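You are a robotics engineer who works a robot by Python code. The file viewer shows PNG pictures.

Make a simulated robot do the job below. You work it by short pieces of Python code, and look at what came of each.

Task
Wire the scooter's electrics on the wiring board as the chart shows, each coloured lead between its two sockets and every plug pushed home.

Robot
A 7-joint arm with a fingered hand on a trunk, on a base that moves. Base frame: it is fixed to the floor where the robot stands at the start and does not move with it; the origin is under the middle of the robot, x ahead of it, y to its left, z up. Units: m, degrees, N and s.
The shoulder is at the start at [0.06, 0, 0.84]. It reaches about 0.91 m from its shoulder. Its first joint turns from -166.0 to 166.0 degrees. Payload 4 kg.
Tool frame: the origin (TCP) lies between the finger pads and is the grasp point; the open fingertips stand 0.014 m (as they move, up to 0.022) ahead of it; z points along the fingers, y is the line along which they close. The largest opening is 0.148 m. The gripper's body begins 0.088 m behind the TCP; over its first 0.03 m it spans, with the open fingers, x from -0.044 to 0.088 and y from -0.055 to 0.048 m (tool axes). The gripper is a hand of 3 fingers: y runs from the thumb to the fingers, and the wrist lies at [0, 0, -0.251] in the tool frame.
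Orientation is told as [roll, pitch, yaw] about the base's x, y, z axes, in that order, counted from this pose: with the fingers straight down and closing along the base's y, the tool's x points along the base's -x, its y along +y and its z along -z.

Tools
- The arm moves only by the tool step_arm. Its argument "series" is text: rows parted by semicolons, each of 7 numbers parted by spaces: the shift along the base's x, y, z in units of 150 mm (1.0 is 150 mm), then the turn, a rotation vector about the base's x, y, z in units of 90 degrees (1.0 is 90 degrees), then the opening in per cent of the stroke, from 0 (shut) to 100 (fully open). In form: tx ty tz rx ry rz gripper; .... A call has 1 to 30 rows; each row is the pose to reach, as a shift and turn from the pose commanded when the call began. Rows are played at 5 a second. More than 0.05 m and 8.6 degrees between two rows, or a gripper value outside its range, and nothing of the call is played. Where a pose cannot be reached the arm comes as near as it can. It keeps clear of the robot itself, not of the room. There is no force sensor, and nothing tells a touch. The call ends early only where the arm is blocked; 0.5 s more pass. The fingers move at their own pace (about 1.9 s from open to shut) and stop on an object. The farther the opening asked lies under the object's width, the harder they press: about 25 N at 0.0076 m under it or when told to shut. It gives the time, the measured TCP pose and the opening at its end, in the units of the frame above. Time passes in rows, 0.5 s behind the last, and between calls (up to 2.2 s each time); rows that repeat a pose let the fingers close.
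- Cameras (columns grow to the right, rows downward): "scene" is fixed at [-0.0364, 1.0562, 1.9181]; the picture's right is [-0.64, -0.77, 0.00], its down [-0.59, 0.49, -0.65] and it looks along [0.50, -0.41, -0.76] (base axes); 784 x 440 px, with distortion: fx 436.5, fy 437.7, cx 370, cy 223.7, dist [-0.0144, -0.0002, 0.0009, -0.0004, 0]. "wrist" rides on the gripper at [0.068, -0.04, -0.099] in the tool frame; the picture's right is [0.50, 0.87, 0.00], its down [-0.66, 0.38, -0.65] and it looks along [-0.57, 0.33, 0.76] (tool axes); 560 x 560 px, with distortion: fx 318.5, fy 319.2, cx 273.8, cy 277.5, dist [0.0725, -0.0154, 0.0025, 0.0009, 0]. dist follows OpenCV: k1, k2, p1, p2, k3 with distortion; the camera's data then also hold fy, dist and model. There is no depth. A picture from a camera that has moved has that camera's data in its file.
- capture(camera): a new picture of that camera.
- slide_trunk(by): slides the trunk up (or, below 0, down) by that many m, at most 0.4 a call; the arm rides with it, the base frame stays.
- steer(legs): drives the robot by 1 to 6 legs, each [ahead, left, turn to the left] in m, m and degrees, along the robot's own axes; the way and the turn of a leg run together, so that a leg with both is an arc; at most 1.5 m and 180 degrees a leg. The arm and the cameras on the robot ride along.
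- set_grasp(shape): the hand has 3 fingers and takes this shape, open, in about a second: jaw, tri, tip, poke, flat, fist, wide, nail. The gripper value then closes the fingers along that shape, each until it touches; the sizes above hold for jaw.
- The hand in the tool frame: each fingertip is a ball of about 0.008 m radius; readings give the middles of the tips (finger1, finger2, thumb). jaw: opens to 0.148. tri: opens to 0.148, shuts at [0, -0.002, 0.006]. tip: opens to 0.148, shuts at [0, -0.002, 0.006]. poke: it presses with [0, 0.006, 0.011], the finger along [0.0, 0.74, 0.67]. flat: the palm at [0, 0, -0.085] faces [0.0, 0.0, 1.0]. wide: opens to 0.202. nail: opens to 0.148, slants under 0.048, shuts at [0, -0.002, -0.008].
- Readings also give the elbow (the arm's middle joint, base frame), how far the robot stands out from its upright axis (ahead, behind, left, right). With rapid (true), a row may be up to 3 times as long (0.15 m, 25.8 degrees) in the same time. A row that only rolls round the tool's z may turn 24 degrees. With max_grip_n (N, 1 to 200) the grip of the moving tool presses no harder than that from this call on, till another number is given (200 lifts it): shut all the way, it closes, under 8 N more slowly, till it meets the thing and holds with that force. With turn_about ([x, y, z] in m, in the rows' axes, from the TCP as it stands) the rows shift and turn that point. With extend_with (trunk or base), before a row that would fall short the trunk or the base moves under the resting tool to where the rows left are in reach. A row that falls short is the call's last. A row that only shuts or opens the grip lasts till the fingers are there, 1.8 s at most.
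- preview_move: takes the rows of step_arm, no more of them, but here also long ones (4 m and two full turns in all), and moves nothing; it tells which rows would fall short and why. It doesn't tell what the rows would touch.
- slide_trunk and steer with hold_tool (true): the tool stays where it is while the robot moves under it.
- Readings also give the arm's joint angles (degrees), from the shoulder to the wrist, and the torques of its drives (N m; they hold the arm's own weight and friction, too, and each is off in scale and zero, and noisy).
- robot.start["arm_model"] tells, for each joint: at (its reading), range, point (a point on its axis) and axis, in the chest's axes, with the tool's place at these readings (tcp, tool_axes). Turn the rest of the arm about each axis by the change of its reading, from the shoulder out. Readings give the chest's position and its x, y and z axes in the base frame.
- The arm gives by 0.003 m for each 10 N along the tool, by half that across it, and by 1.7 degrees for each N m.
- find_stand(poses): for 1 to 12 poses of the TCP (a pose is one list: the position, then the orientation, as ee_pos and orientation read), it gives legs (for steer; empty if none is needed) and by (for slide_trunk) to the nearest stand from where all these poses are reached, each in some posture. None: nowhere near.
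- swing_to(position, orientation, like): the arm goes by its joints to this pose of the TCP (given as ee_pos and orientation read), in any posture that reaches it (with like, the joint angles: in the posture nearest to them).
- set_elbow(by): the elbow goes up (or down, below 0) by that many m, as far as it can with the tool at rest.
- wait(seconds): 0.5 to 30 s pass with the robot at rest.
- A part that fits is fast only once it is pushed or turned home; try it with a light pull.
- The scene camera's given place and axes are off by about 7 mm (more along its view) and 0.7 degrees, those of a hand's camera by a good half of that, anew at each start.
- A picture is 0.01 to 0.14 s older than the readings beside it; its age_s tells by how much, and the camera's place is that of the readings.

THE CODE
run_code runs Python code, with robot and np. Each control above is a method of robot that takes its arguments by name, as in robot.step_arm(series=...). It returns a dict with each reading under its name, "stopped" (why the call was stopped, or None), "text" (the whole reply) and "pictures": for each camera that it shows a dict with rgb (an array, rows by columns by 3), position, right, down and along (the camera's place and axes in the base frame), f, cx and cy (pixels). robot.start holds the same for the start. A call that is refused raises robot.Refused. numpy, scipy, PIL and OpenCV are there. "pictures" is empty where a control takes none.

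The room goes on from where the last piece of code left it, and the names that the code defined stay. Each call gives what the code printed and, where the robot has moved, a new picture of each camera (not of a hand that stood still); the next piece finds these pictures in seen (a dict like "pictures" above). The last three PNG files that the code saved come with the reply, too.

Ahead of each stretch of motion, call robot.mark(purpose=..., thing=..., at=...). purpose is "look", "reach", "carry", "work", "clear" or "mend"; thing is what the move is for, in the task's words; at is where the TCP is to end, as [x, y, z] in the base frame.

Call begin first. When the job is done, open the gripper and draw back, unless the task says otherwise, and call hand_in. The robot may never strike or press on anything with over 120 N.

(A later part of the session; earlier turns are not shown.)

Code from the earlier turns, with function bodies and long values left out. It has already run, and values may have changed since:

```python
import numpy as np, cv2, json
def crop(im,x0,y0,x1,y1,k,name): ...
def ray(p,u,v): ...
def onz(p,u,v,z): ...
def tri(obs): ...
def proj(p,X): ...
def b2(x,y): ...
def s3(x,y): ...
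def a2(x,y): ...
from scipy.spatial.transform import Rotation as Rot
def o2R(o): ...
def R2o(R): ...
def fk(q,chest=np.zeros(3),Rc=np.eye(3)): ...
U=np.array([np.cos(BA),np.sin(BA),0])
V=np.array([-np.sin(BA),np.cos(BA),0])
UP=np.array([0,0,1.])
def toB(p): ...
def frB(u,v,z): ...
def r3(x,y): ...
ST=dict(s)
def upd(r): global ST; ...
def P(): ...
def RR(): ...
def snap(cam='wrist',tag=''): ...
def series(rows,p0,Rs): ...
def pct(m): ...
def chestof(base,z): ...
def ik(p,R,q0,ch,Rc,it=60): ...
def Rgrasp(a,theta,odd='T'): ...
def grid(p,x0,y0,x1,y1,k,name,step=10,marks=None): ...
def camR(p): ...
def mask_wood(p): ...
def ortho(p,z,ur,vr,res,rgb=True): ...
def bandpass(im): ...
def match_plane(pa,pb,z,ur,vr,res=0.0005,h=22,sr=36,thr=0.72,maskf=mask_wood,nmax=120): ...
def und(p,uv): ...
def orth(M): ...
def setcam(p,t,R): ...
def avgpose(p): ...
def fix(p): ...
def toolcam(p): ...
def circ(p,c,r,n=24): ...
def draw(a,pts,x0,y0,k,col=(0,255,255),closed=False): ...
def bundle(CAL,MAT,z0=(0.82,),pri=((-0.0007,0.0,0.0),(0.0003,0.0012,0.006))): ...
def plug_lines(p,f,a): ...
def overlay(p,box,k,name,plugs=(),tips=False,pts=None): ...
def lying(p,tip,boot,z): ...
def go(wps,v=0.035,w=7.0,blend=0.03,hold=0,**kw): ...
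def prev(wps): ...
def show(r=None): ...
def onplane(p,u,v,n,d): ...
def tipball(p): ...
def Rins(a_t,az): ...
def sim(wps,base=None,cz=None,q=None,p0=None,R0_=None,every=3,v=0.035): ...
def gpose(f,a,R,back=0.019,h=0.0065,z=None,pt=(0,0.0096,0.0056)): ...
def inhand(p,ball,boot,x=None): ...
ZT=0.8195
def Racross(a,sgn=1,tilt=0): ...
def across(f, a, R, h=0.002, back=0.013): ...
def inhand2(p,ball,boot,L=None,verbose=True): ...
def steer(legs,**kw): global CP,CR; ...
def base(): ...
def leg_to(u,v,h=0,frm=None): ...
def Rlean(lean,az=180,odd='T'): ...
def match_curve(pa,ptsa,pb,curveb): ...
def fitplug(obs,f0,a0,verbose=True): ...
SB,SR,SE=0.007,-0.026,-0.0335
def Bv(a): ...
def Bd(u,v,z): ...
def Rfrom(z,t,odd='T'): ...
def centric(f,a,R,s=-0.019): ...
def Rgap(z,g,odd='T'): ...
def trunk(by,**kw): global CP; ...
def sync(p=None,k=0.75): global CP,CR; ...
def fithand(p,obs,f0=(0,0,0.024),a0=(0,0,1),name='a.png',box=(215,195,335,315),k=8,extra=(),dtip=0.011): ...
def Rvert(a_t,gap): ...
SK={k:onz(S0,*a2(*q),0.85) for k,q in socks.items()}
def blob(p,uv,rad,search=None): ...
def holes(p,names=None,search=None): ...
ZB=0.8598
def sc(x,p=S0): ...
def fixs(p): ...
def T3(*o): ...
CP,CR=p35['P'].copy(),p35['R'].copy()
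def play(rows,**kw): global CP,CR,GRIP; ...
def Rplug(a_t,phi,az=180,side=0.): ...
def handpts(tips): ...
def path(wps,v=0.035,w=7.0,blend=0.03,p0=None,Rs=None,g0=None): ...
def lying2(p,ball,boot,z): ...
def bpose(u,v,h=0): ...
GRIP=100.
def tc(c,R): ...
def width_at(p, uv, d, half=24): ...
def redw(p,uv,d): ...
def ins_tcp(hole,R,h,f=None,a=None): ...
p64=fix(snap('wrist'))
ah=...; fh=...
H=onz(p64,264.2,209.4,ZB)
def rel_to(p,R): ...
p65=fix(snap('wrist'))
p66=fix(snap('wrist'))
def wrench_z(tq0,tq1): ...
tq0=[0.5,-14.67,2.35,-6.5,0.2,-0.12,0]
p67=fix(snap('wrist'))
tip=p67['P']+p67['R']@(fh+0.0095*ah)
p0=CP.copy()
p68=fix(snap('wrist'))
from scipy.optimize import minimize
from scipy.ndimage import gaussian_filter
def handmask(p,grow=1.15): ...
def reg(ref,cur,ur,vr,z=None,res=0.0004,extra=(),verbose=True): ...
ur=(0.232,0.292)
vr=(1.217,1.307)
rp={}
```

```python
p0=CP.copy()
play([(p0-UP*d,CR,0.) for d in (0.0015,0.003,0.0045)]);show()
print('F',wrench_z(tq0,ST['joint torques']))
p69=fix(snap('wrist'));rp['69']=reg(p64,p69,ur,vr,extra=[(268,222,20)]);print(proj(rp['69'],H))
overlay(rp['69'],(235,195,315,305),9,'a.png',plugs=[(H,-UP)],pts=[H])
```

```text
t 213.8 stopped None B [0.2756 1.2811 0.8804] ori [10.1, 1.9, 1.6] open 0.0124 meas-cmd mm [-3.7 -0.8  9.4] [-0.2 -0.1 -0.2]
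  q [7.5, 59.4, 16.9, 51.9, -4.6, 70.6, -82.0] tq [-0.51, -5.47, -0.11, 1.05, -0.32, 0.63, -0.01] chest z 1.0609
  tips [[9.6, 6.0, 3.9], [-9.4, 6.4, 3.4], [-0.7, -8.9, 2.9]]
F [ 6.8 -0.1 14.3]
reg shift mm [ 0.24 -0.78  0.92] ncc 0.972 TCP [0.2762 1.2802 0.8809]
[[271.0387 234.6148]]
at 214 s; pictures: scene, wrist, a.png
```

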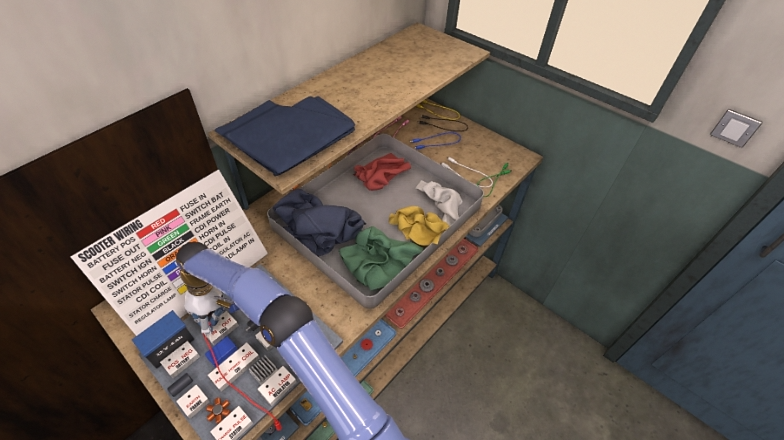

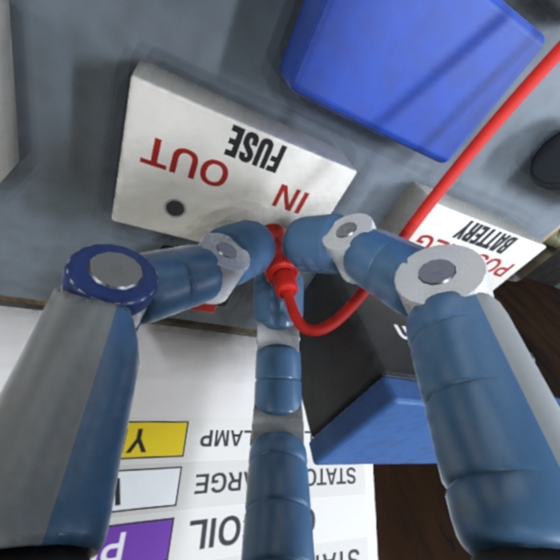

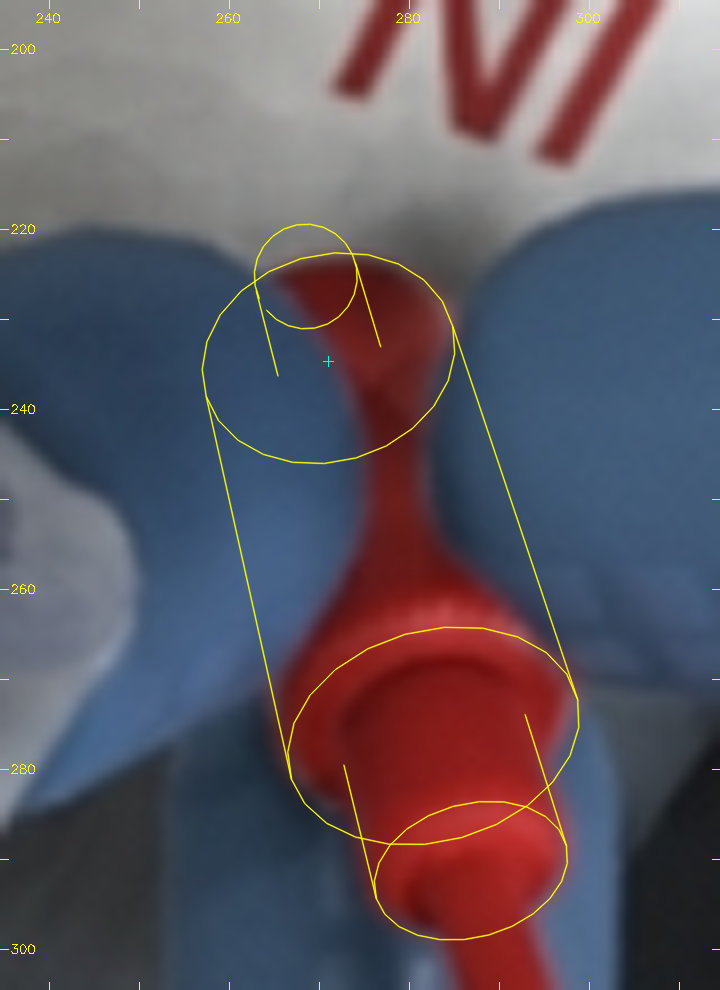

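```python
p0=CP.copy()
play([(p0+UP*d,CR,0.) for d in (0.004,0.008,0.011,0.0135)]);show()
print('F',wrench_z(tq0,ST['joint torques']))
p70=fix(snap('wrist'));rp['70']=reg(p64,p70,ur,vr,extra=[(268,222,20)]);print(proj(rp['70'],H))
overlay(rp['70'],(235,195,315,305),9,'a.png',plugs=[(H,-UP)],pts=[H])
```

```text
t 214.9 stopped None B [0.2761 1.281  0.8816] ori [9.8, 2.2, 1.8] open 0.0119 meas-cmd mm [-3.2 -0.8 -2.9] [-0.5  0.2  0. ]
  q [7.3, 59.2, 16.9, 51.7, -4.7, 71.4, -81.8] tq [-0.66, -16.72, 4.03, -7.46, 0.62, 0.69, 0.05] chest z 1.0601
  tips [[9.8, 5.1, 4.1], [-9.6, 6.1, 4.3], [0.3, -11.1, 3.7]]
F [ 1.8 -1.9 -4.4]
reg shift mm [ 0.08 -0.14  1.32] ncc 0.977 TCP [0.276  1.2811 0.8829]
[[268.8016 231.9137]]
at 215 s; pictures: scene, wrist, a.png
```

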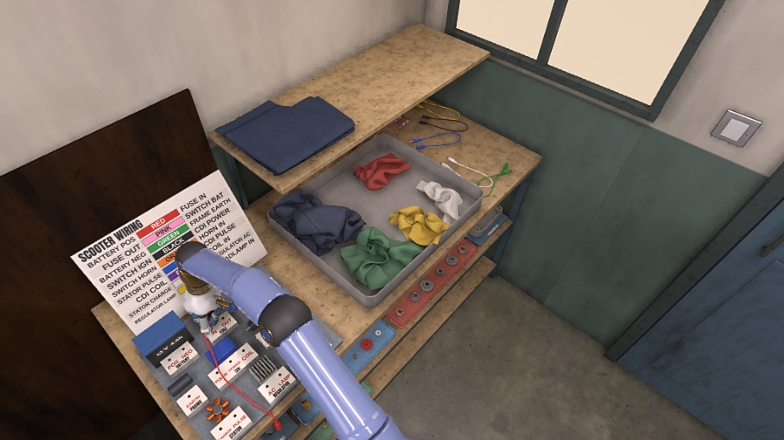

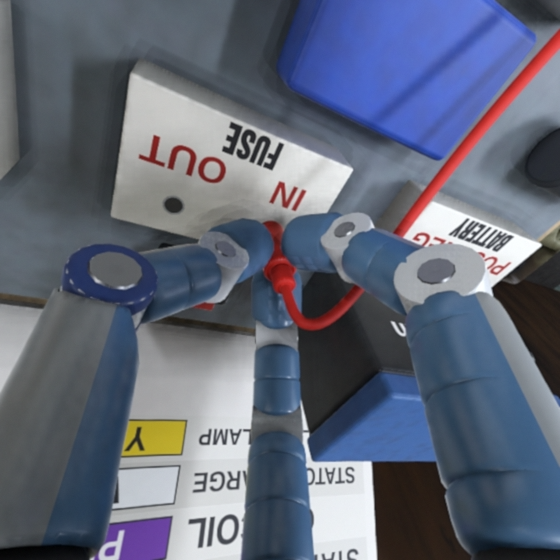

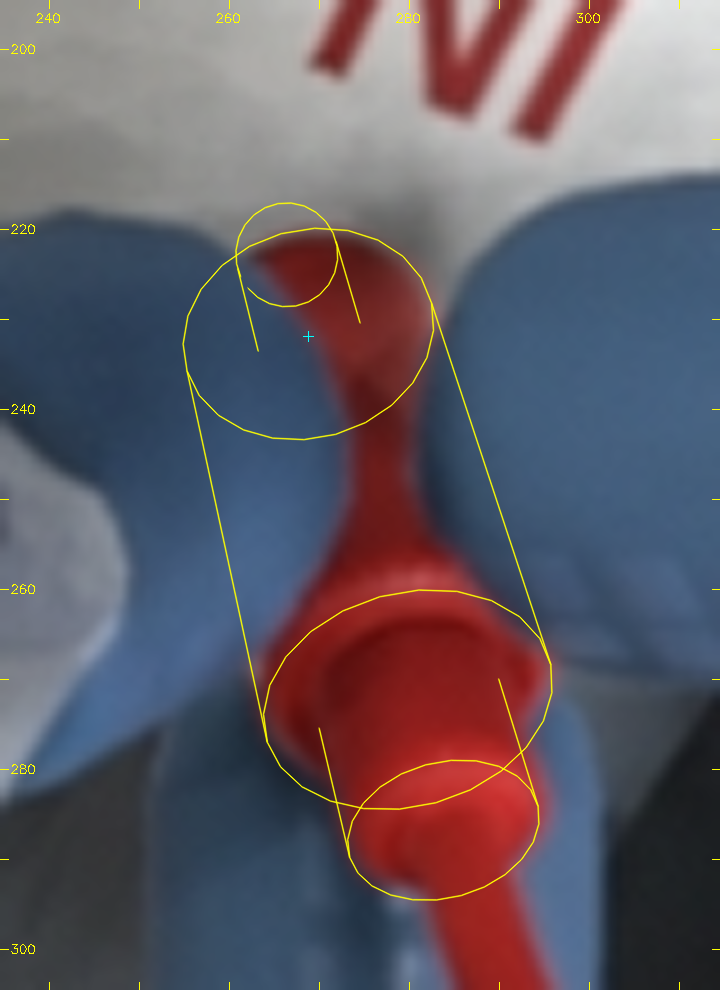

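```python
DONE={'FUSE_IN':'red'};SK['FUSE_IN']=H.copy();SK['FUSE_OUT']=frB(0.2767,1.2424,ZB)
robot.mark(purpose='clear',thing='red plug in FUSE IN',at=list(map(float,CP+0.09*UP)))
p0=CP-0.002*UP
play([(p0,CR,pct(0.034)),(p0,CR,pct(0.034))])
go([(p0-CR[:,2]*0.09,None,None)],v=0.03);show()
p71=fix(snap('wrist'));s71=fixs(snap('scene'))
grid(s71,170,290,310,440,7,'b.png')
```

```text
t 217.4 stopped None B [0.278  1.2631 0.9714] ori [9.9, 2.2, 1.8] open 0.0344 meas-cmd mm [-2.9 -2.4  0.4] [-0.4  0.2  0. ]
  q [7.8, 56.9, 17.3, 40.2, -4.3, 85.1, -82.6] tq [0.15, -14.14, 1.72, -6.98, 0.18, 0.14, -0.04] chest z 1.0592
  tips [[20.5, 12.1, 6.0], [-21.0, 14.0, 6.3], [0.3, -24.8, 6.0]]
at 217 s; pictures: scene, wrist, b.png
```

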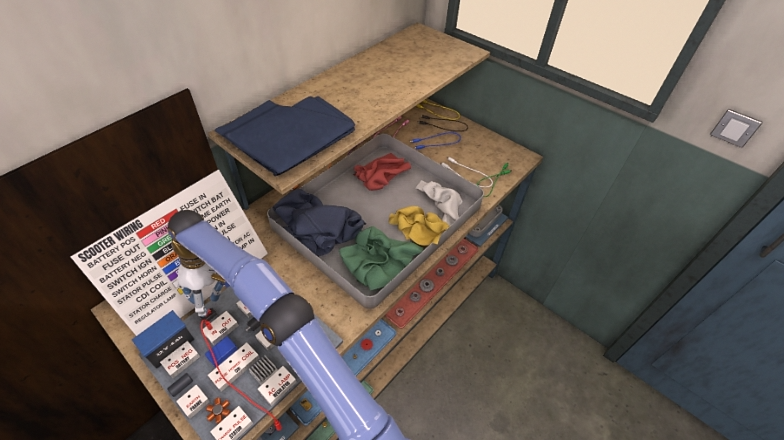

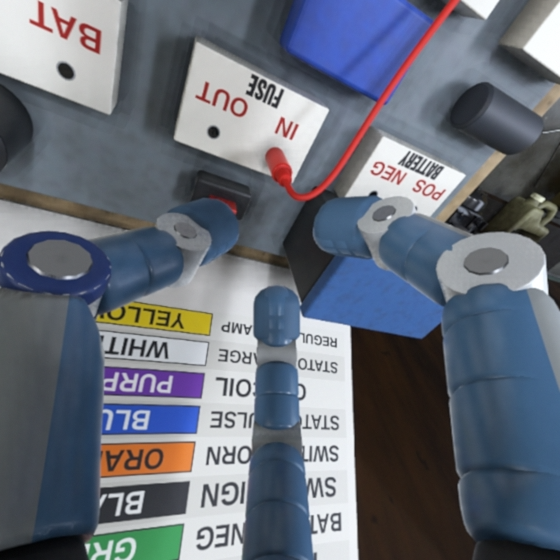

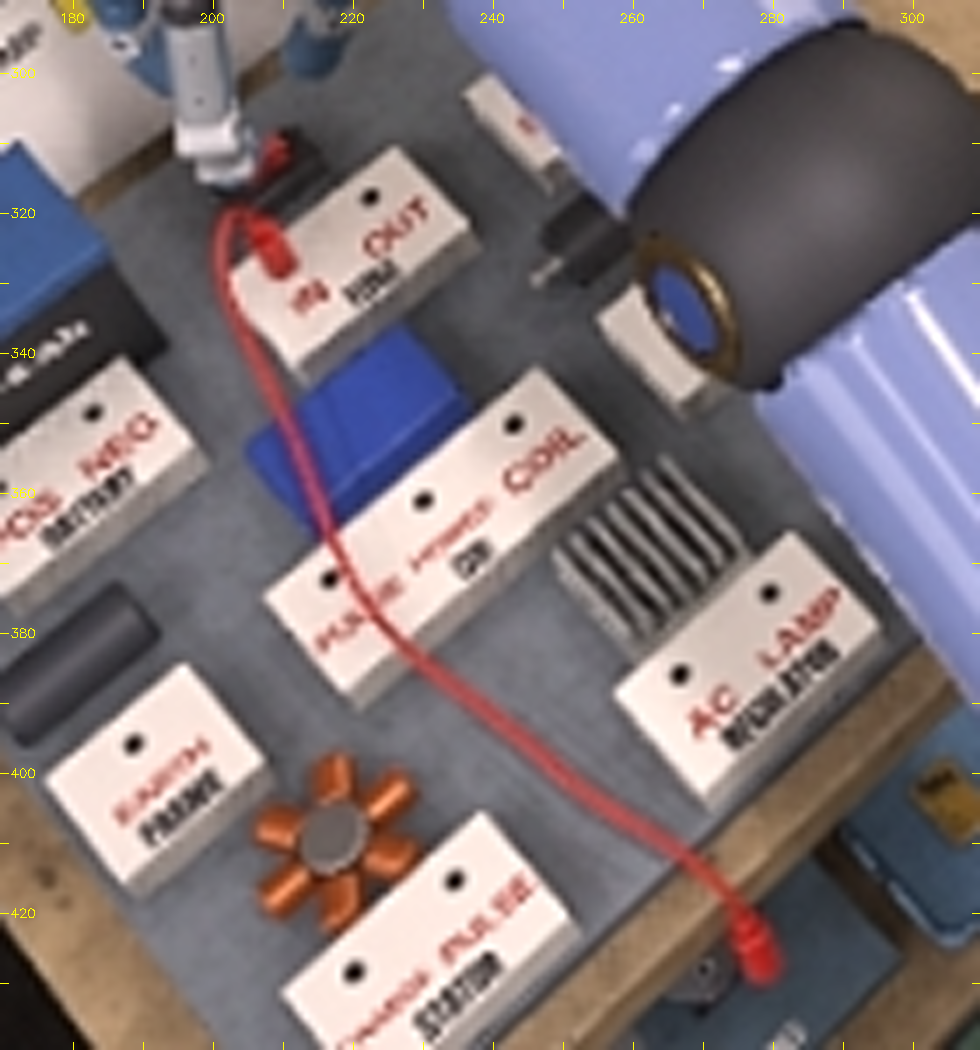

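```python
print(toB(onz(s71,268,412.5,ZT+0.015)))
for z in (0.825,0.815,0.805): print('boot',toB(onz(s71,276.5,421.5,z)))
for z in (0.795,0.785,0.775): print('front',toB(onz(s71,278.3,427,z)))
Rg=Rlean(5,180,'T')
G=frB(-0.03,1.318,0.80)
pre=G-Rg[:,2]*0.07-0.01*U
w=[(frB(0.05,1.3,0.96),Rvert([0,0,1],20),None),(pre,Rg,None)]
q=sim(w,every=3,v=0.035)
```

```text
[-0.0016  1.3072  0.8345]
boot [-0.0293  1.3052  0.825 ]
boot [-0.0258  1.3046  0.815 ]
boot [-0.0224  1.3039  0.805 ]
front [-0.0322  1.3082  0.795 ]
front [-0.0288  1.3075  0.785 ]
front [-0.0255  1.3069  0.775 ]
0 [0.274 1.266 0.971] [  8.  54.  17.  46.  -4.  82. -80.] e 0.0 elb [-0.05  1.21  1.23] wr [0.278 1.222 1.217]
3 [0.212 1.276 0.968] [  8.  38.  14.  75.  -1.  67. -62.] e 0.0 elb [-0.1   1.21  1.3 ] wr [0.21  1.243 1.216]
6 [0.142 1.286 0.964] [  4.  26.  10.  95.  -0.  58. -41.] e 0.0 elb [-0.16  1.23  1.35] wr [0.138 1.267 1.214]
9 [0.073 1.297 0.961] [ -3.  16.   6. 110.  -1.  53. -17.] e 0.0 elb [-0.21  1.25  1.37] wr [0.071 1.292 1.212]
12 [0.002 1.309 0.915] [ -8.  10.   5. 129.  -2.  39.   4.] e 0.0 elb [-0.24  1.25  1.38] wr [-0.009  1.308  1.165]
15 [-0.046  1.318  0.87 ] [-14.  10.   4. 141.  -5.  24.  21.] e 0.0 elb [-0.25  1.26  1.38] wr [-0.068  1.318  1.119]
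at 217 s; pictures: none, as the robot has not moved
```

```python
G=frB(-0.03,1.306,0.80)
pre=G-Rg[:,2]*0.075-0.012*U
robot.mark(purpose='reach',thing='second red plug',at=list(map(float,G)))
go([(frB(0.05,1.3,0.96),Rvert([0,0,1],20),None),(pre,Rg,None)],v=0.04,w=8);show()
p72=fix(snap('wrist'));s72=fixs(snap('scene'))
grid(p72,210,140,370,300,6,'a.png')
```

```text
t 220.7 stopped None B [-0.0556  1.3084  0.8774] ori [4.9, 0.2, -83.8] open 0.0344 meas-cmd mm [-7.3  1.5  2.7] [ 0.2  0.1 -0.2]
  q [-10.7, 7.7, 3.7, 142.5, -3.7, 25.2, 18.0] tq [0.53, -5.49, -0.06, -4.53, 0.11, -0.1, -0.04] chest z 1.0592
  tips [[20.5, 12.1, 6.0], [-21.0, 14.0, 6.3], [0.3, -24.8, 6.0]]
at 221 s; pictures: scene, wrist, a.png
```

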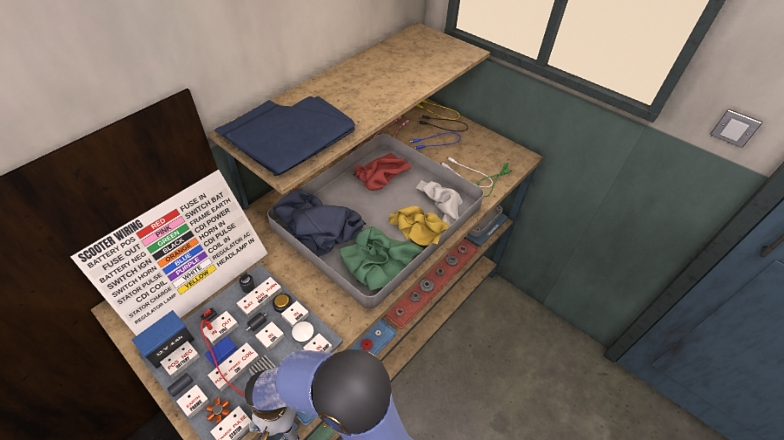

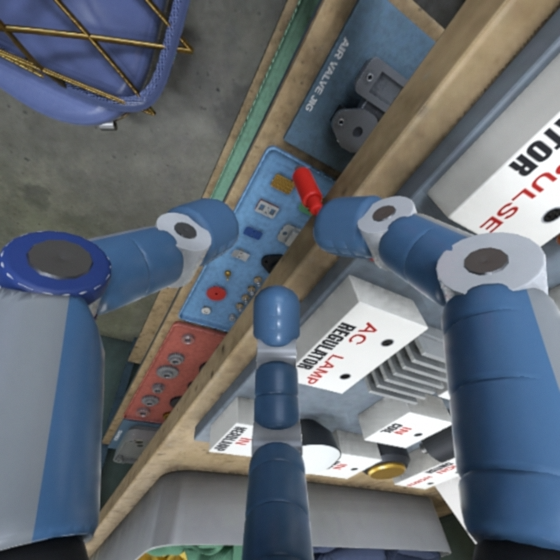

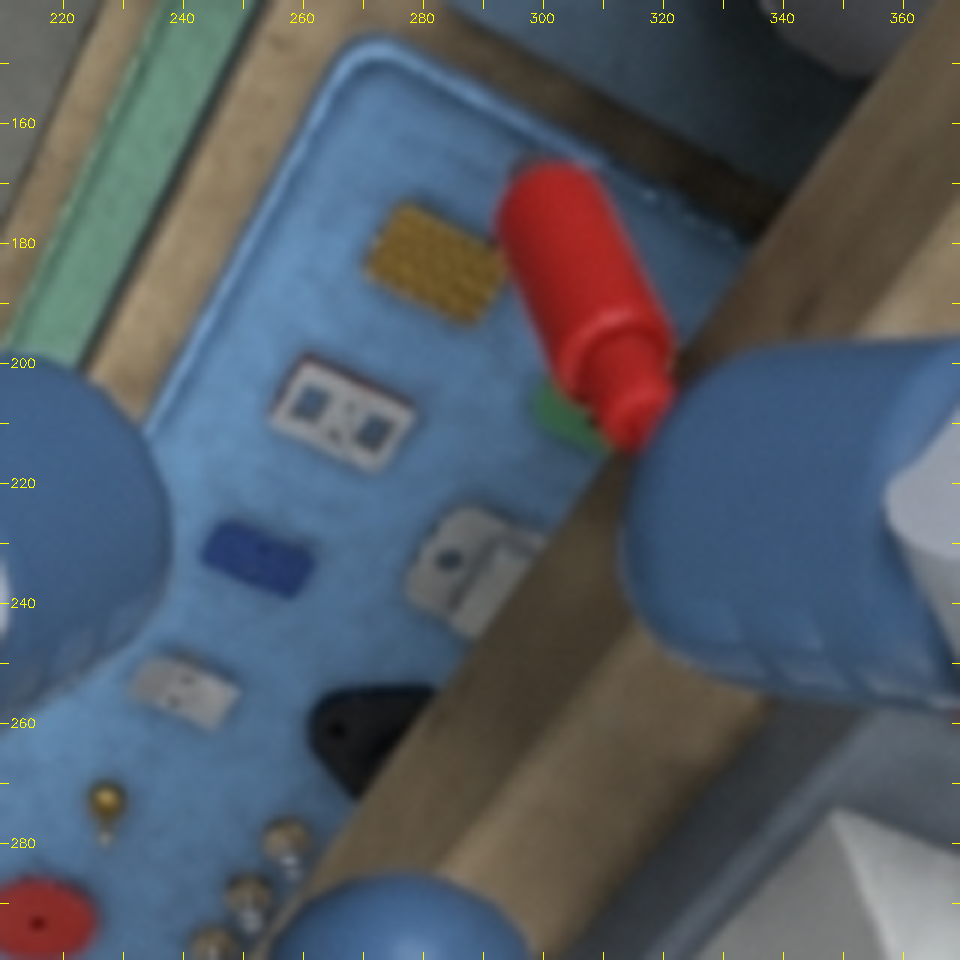

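```python
fA,aA=fitplug([(p72,SB,299.5,169.5,1),(p72,0.,301.5,174.5,1),(p72,SR,312,199.5,0.7),(p72,SE,315.3,208.5,1),(p72,'w',-0.013,redw(p72,(307,187),np.array([10.,25]))[0],0.5),(s71,SE,276.5,421.5,1.0),(s71,-0.001,278.3,427,1.0)],frB(-0.03,1.306,0.78),Bd(-.3,0,-1))
print(toB(fA),Bv(aA),'grasp pt',toB(fA-0.019*aA),'boot',toB(fA+SE*aA))
overlay(p72,(270,150,350,230),10,'a.png',plugs=[(fA,aA)])
for uv in [(316,224),(283,284),(352,195)]: print('edge',toB(onz(p72,*uv,ZT)))
grid(p71,270,170,470,350,5,'b.png')
grid(s71,120,300,210,385,10,'c.png')
```

```text
res [-0.2 -0.5  0.3  0.6 -0.1  0.6 -0.1 -0.7 -0.7 -1.1  0.1 -0.1  0.7] sd mm [1.4 1.  3.3] deg [1.4 1. ]
[-0.026   1.3081  0.772 ] [-0.1603  0.0675 -0.9848] grasp pt [-0.023   1.3069  0.7907] boot [-0.0206  1.3059  0.805 ]
edge [-0.0216  1.3037  0.8195]
edge [-0.0145  1.2565  0.8195]
edge [-0.015   1.3266  0.8195]
at 221 s; pictures: a.png, b.png, c.png
```

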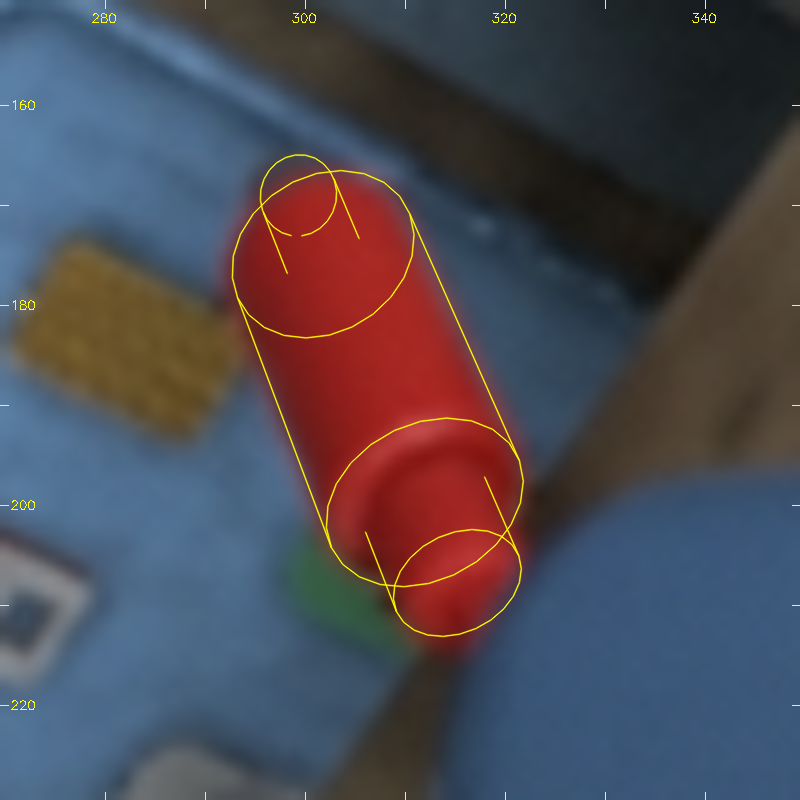

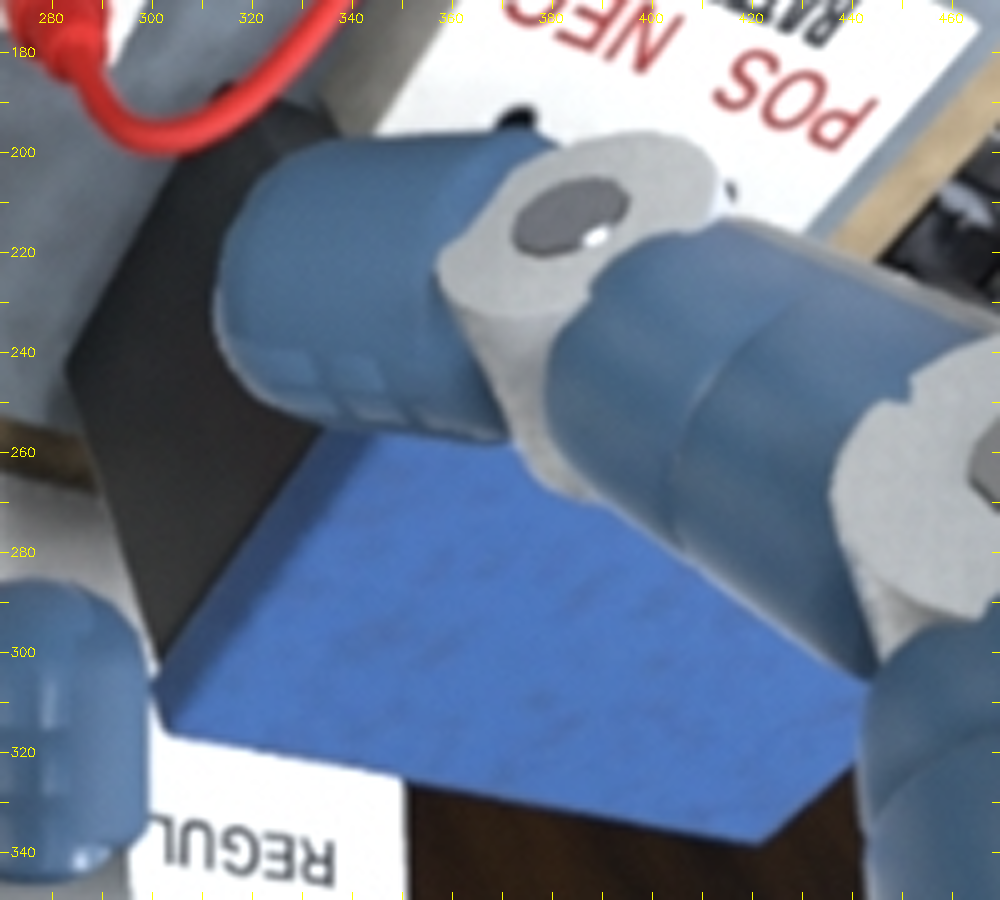

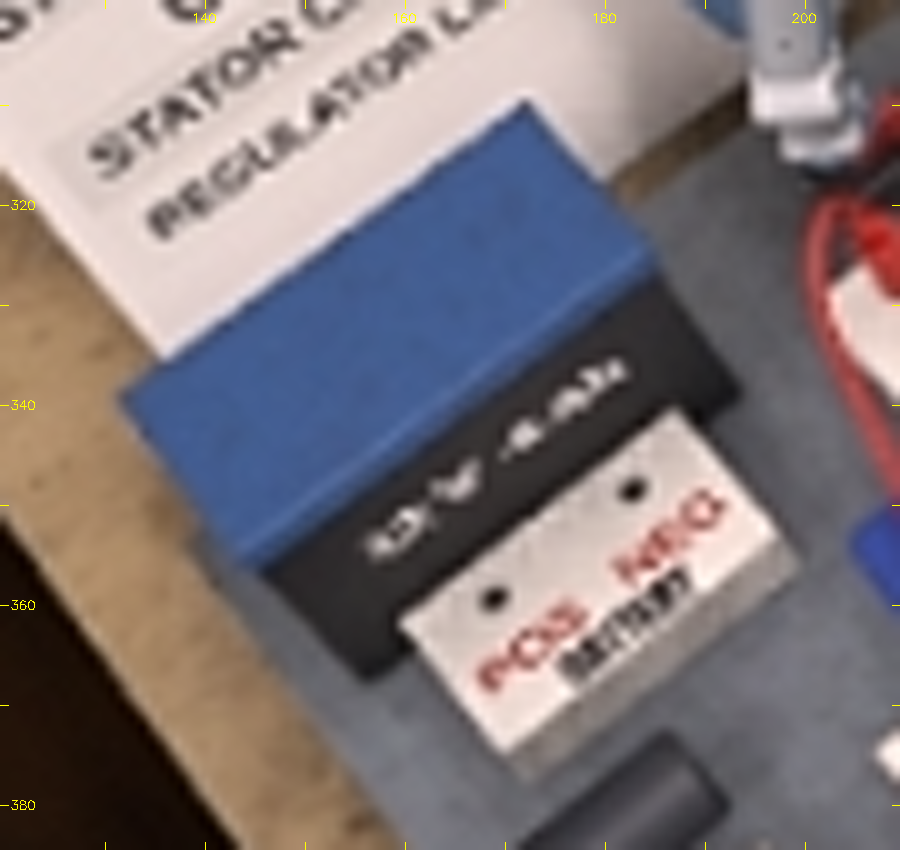

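```python
print('top back right',T3((s71,172,309.5),(p71,302.5,316)),'top back left',T3((s71,131,339.5),(p71,422,338.5)))
zt=T3((s71,172,309.5),(p71,302.5,316))[0][2]
print('top front',toB(onz(s71,184.5,324,zt)),toB(onz(s71,143.5,355,zt)),'bottom front',toB(onz(s71,193.5,339,ZT+0.013)),toB(onz(s71,156,368,ZT+0.013)),toB(onz(p71,315,186,ZT+0.013)))
print('holes',toB(onz(s71,182.7,348.5,ZB)),toB(onz(s71,169,359.3,ZB)),toB(onz(p71,373,193,ZB)))
print('front right top',T3((rp['69'],382,377),(s71,184.5,324)),T3((rp['66'],370,357),(s71,184.5,324)))
grid(p69,290,330,450,480,6,'a.png')
```

```text
top back right (array([0.3495, 1.3273, 0.9226]), 0.0) top back left (array([0.3485, 1.441 , 0.9224]), 0.5)
top front [0.2894 1.3267 0.9226] [0.2881 1.4391 0.9226] bottom front [0.2955 1.3286 0.8325] [0.295  1.4392 0.8325] [0.2939 1.3327 0.8325]
holes [0.2749 1.3636 0.8598] [0.2743 1.4032 0.8598] [0.2741 1.363  0.8598]
front right top (array([0.2936, 1.3269, 0.9134]), 1.9) (array([0.2935, 1.3268, 0.9135]), 2.0)
at 221 s; pictures: a.png
```

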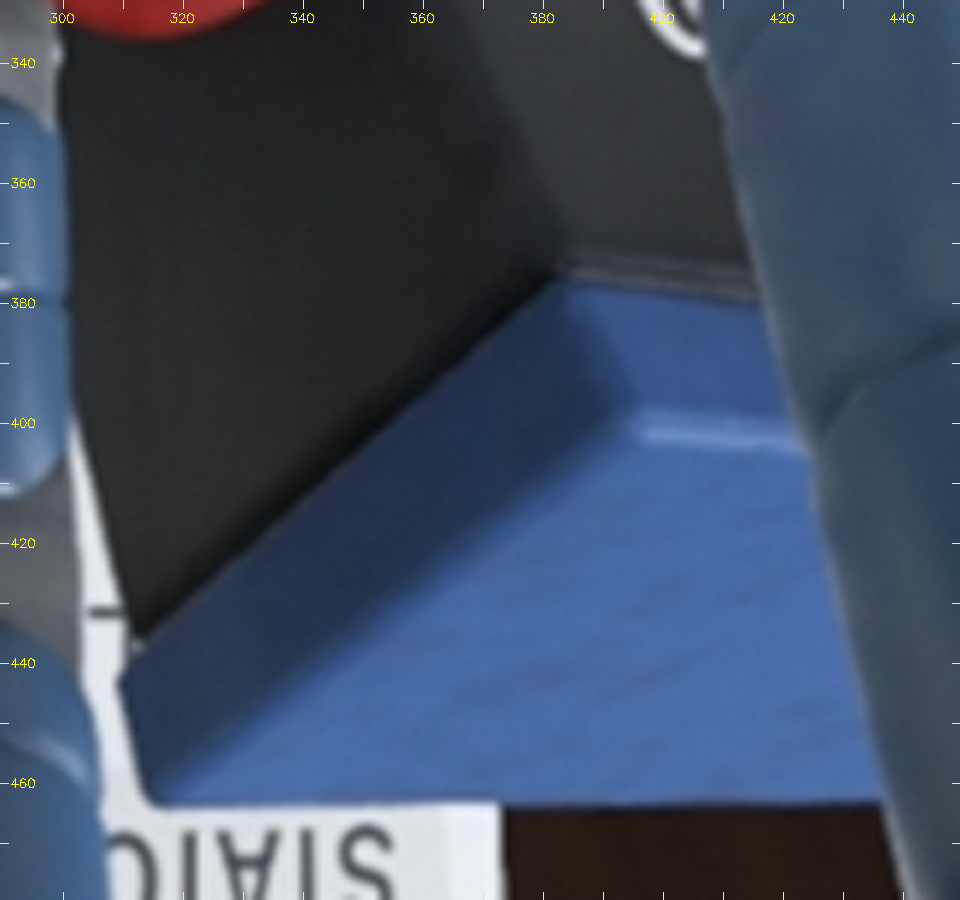

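```python
print((p72['P']-CP).round(4))
sync(p72)
steer([leg_to(-0.48,1.24,0)]);print(base())
zg=Bd(0.44,0.05,-0.9);Rg=Rgap(zg,U)
cb=toB(fA-0.0195*aA)
c1=frB(-0.0335,cb[1],cb[2])
pre=tc(c1-0.035*zg-0.006*U,Rg)
sim([(pre,Rg,pct(0.028))],every=3)
go([(pre,Rg,pct(0.028))],v=0.03,w=6);show()
p73=fix(snap('wrist'))
overlay(p73,(230,160,350,300),7,'a.png',plugs=[(fA,aA)])
```

```text
[-0.0064  0.001   0.0022]
[-0.4815  1.242   0.    ]
0 [-0.13   1.31   0.874] [-11.   8.   3. 143.  -5.  23.  19.] e 0.0 elb [-0.34  1.26  1.39] wr [-0.158  1.309  1.123]
3 [-0.077  1.306  0.84 ] [-22.  17. -11. 146. -15.  -4.  28.] e 0.0 elb [-0.3   1.29  1.37] wr [-0.166  1.296  1.075]
5 [-0.057  1.305  0.828] [-27.  22. -16. 147. -13. -14.  27.] e 0.0 elb [-0.28  1.3   1.36] wr [-0.168  1.292  1.053]
t 223.8 stopped None B [-0.0583  1.3045  0.8276] ori [25.7, 3.1, -83.5] open 0.0274 meas-cmd mm [-0.8 -0.3 -0.4] [-0.1  0.3  0.1]
  q [-24.9, 21.7, -14.7, 146.3, -12.1, -13.3, 25.6] tq [0.23, -6.95, -0.89, -2.81, 0.11, -0.7, 0.0] chest z 1.0607
  tips [[18.4, 11.0, 5.6], [-19.2, 10.9, 5.6], [0.0, -21.9, 6.2]]
at 224 s; pictures: scene, wrist, a.png
```

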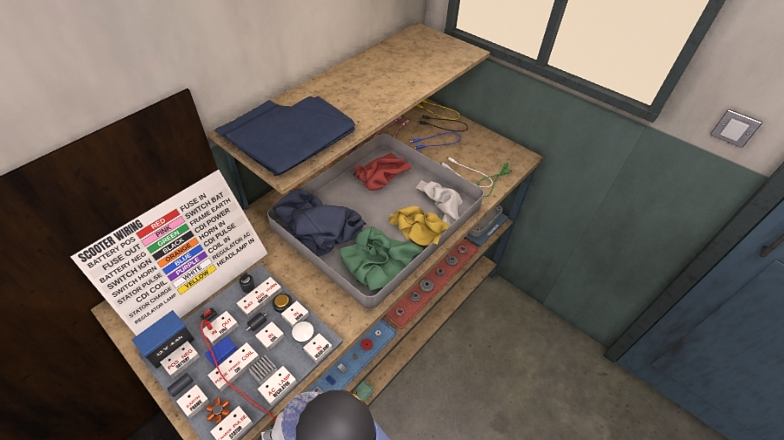

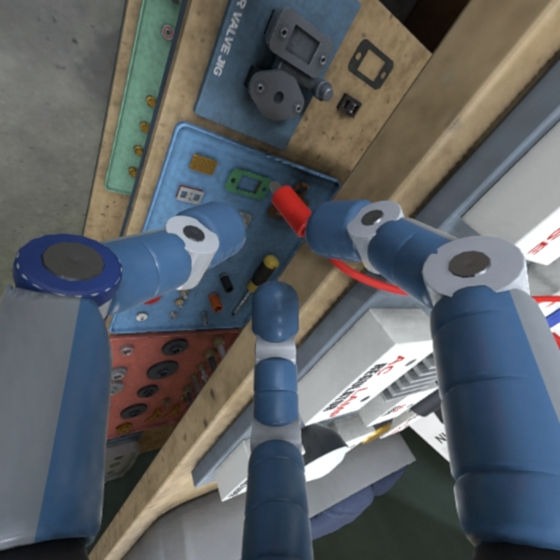

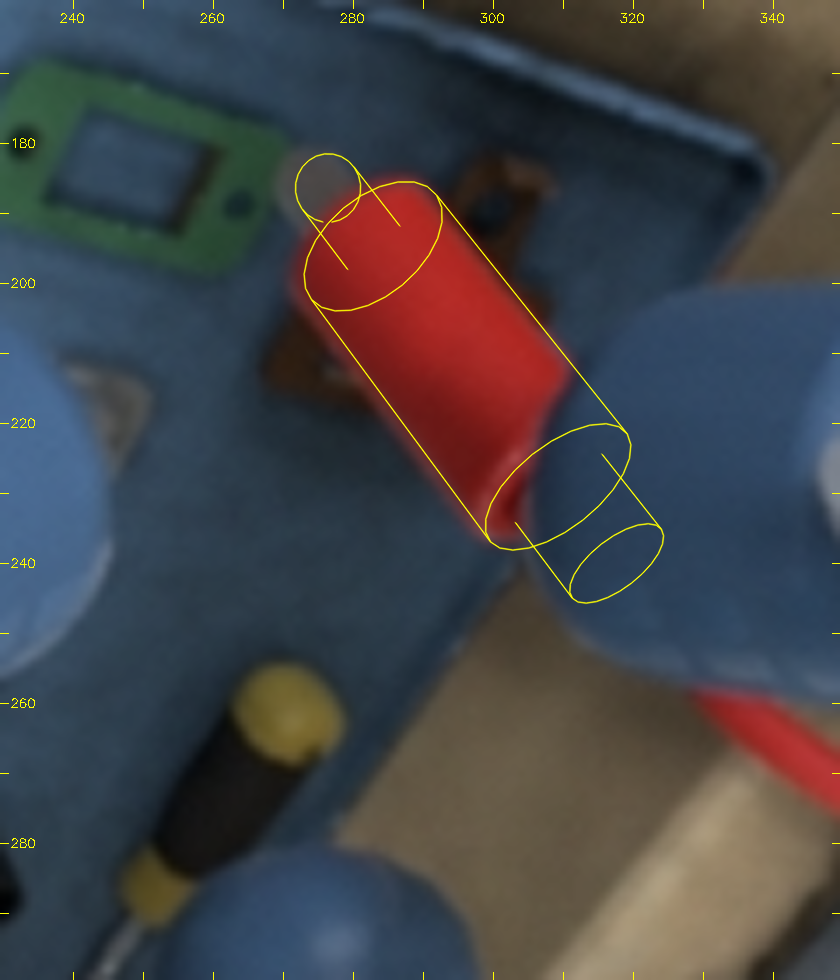

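```python
fA,aA=fitplug([(p72,SB,299.5,169.5,1),(p72,0.,301.5,174.5,1),(p72,SR,312,199.5,0.7),(p72,SE,315.3,208.5,1),(s71,SE,276.5,421.5,1.5),(s71,-0.001,278.3,427,1.5),(p73,SB,274,185.7,1),(p73,0.,281.3,194.3,1),(p73,SR,308,228.5,1.5),(p73,'w',-0.01,redw(p73,(291,206),np.array([27.,34]))[0],0.5)],fA,aA)
cb=toB(fA-0.0195*aA);print(cb,Bv(aA))
c1=frB(min(-0.0335,cb[0]-0.006),cb[1],cb[2]);c2=frB(min(-0.030,cb[0]-0.004),cb[1],cb[2])
sync(p73)
go([(tc(c1-0.015*zg-0.003*U,Rg),Rg,None),(tc(c1,Rg),Rg,None)],v=0.015,blend=0.005)
play([(tc((c1+c2)/2,Rg),Rg,pct(0.0135)),(tc(c2,Rg),Rg,pct(0.0135)),(tc(c2,Rg),Rg,pct(0.0135))],max_grip_n=6);show()
p74=fix(snap('wrist'))
overlay(p74,(210,190,340,320),8,'a.png',plugs=[(fA,aA)],tips=True)
```

```text
res [-0.9 -0.7 -0.3  0.4 -0.2  0.4  0.  -0.8 -0.7 -0.   0.   0.5  0.9  0.1  0.2  0.   0.2 -0.  -2.6] sd mm [0.7 0.4 1.1] deg [1.  0.7]
[-0.0225  1.3064  0.79  ] [-0.179   0.067  -0.9816]
t 226.2 stopped None B [-0.0342  1.3068  0.7941] ori [26.0, 3.4, -83.4] open 0.0156 meas-cmd mm [-1.6  0.5 -1.3] [0.2 0.  0.2]
  q [-22.3, 30.5, -12.8, 141.6, -12.6, -18.0, 26.4] tq [0.34, -8.34, -0.77, -2.53, 0.05, -0.57, -0.01] chest z 1.0607
  tips [[11.2, 3.2, 3.6], [-12.9, 4.7, 4.6], [-0.1, -9.6, 3.4]]
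at 226 s; pictures: scene, wrist, a.png
```

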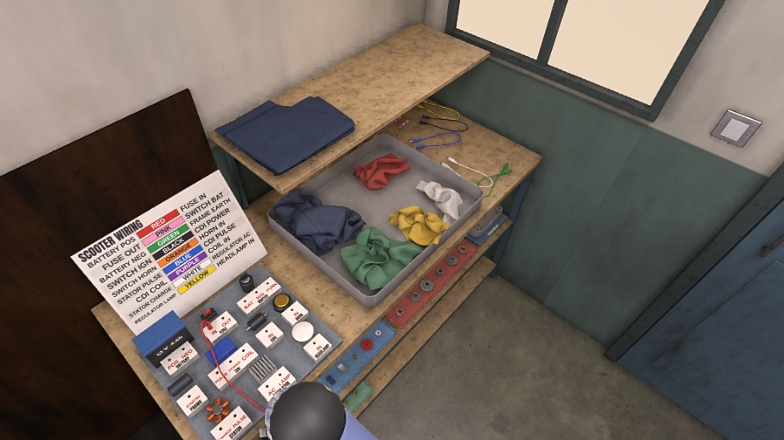

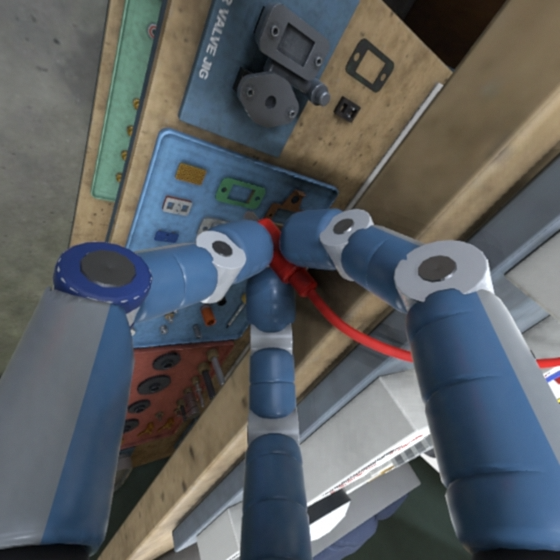

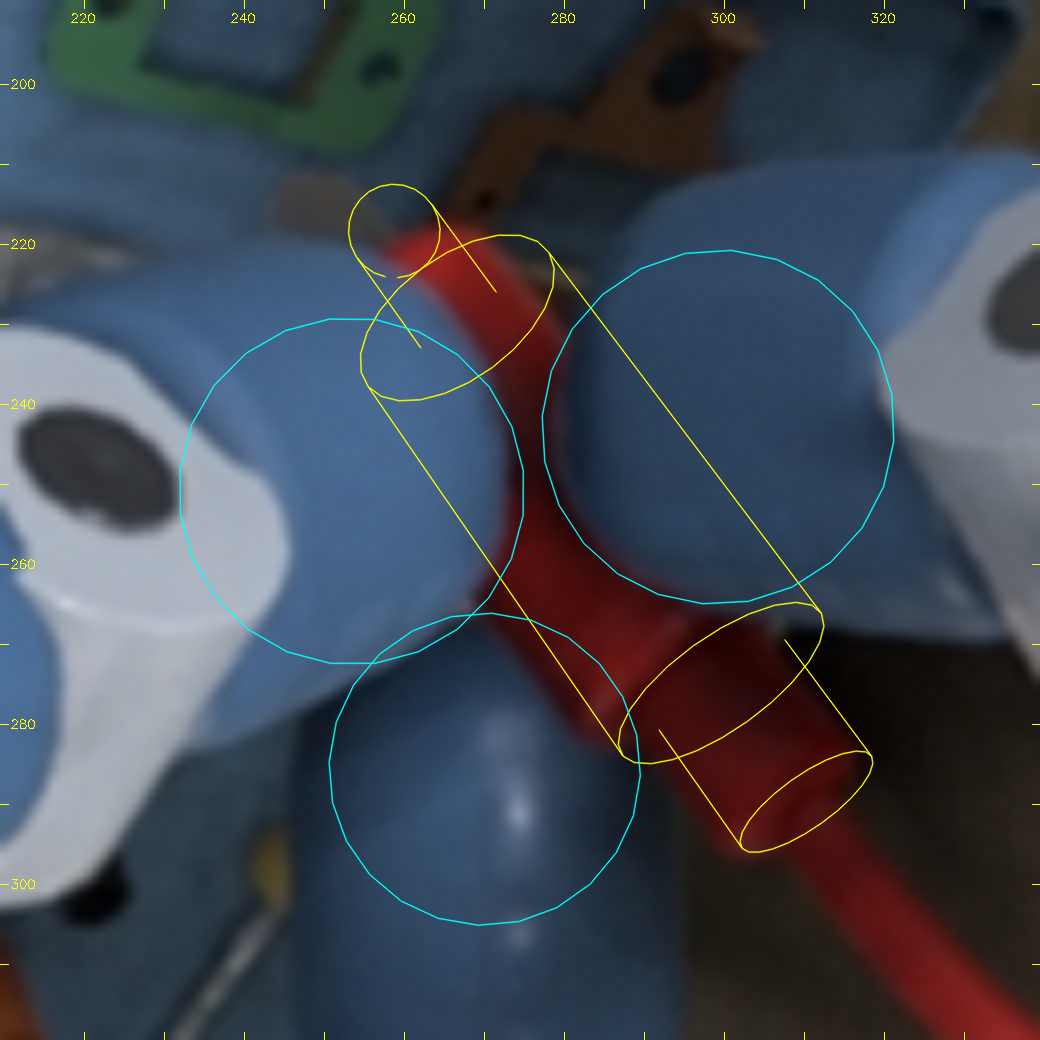

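```python
robot.mark(purpose='work',thing='second red plug: draw it clear of the bench edge',at=list(map(float,CP-0.028*U-0.006*UP)))
p0=CP.copy()
play([(p0+(-0.028*U-0.008*UP)*t,Rg,GRIP) for t in (0.2,0.55,0.85,1.0)])
pa=fix(snap('wrist'));show()
overlay(pa,(210,190,340,320),8,'b.png',tips=True)
robot.mark(purpose='reach',thing='second red plug, end-on grip',at=list(map(float,CP+0.012*U-0.006*UP)))
p0=CP.copy()
play([(p0,Rg,pct(0.026)),(p0+0.004*U-0.002*UP,Rg,pct(0.026)),(p0+0.009*U-0.005*UP,Rg,pct(0.026)),(p0+0.012*U-0.007*UP,Rg,pct(0.026))]);show()
```

```text
t 227.4 stopped None B [-0.0599  1.3047  0.7863] ori [26.0, 3.4, -83.5] open 0.0155 meas-cmd mm [ 0.8 -1.3 -1.1] [0.2 0.  0.1]
  q [-24.6, 31.1, -14.0, 146.3, -10.1, -23.1, 25.2] tq [0.65, -8.13, -0.62, -1.18, 0.02, -0.21, 0.02] chest z 1.0607
  tips [[11.2, 3.2, 3.6], [-12.0, 5.3, 3.3], [-0.1, -9.6, 3.4]]
t 229.5 stopped None B [-0.049   1.3057  0.7789] ori [26.0, 3.4, -83.4] open 0.0266 meas-cmd mm [-0.3 -0.4 -1.5] [0.2 0.  0.2]
  q [-23.6, 33.1, -13.4, 144.1, -10.6, -23.0, 25.6] tq [0.59, -8.13, -0.75, -2.08, 0.03, -0.52, 0.02] chest z 1.0607
  tips [[17.8, 10.8, 5.9], [-18.2, 10.9, 4.8], [-0.3, -20.2, 5.8]]
at 229 s; pictures: scene, wrist, b.png
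```

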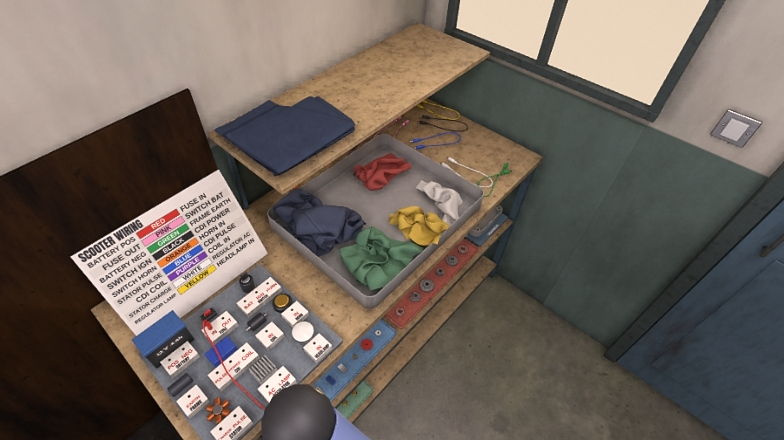

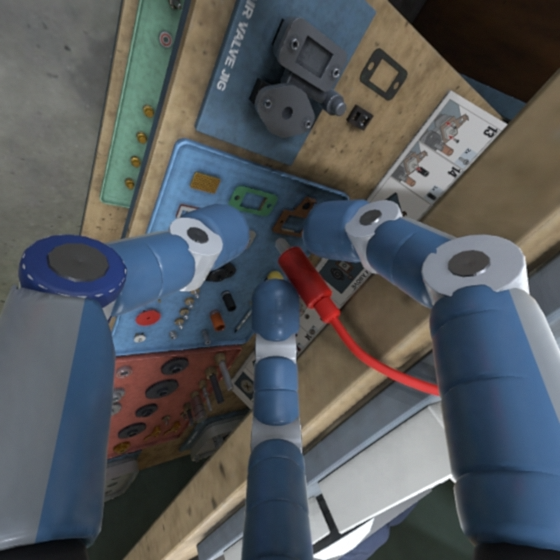

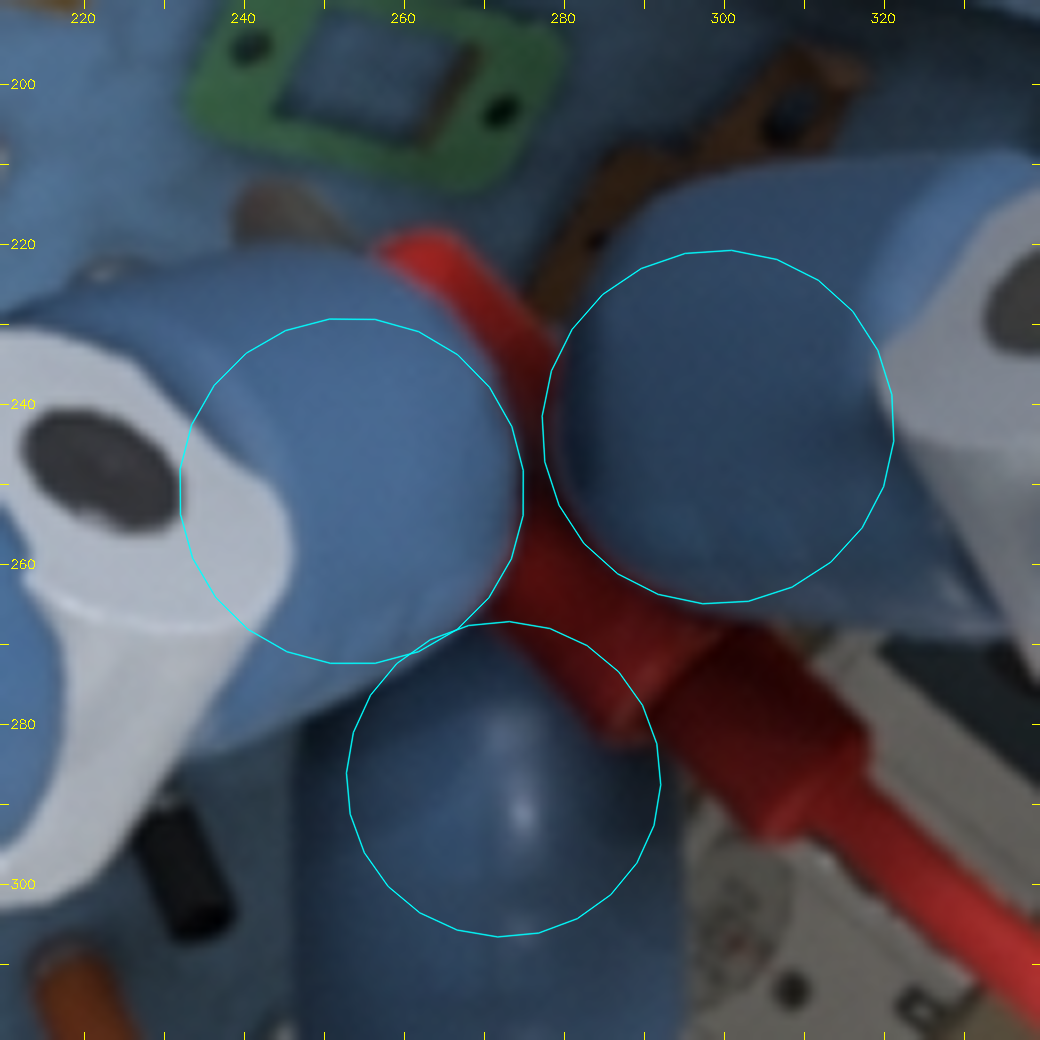

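```python
p75=fix(snap('wrist'))
overlay(p75,(210,190,340,320),8,'a.png',tips=True)
```

```text
at 229 s; pictures: a.png
```

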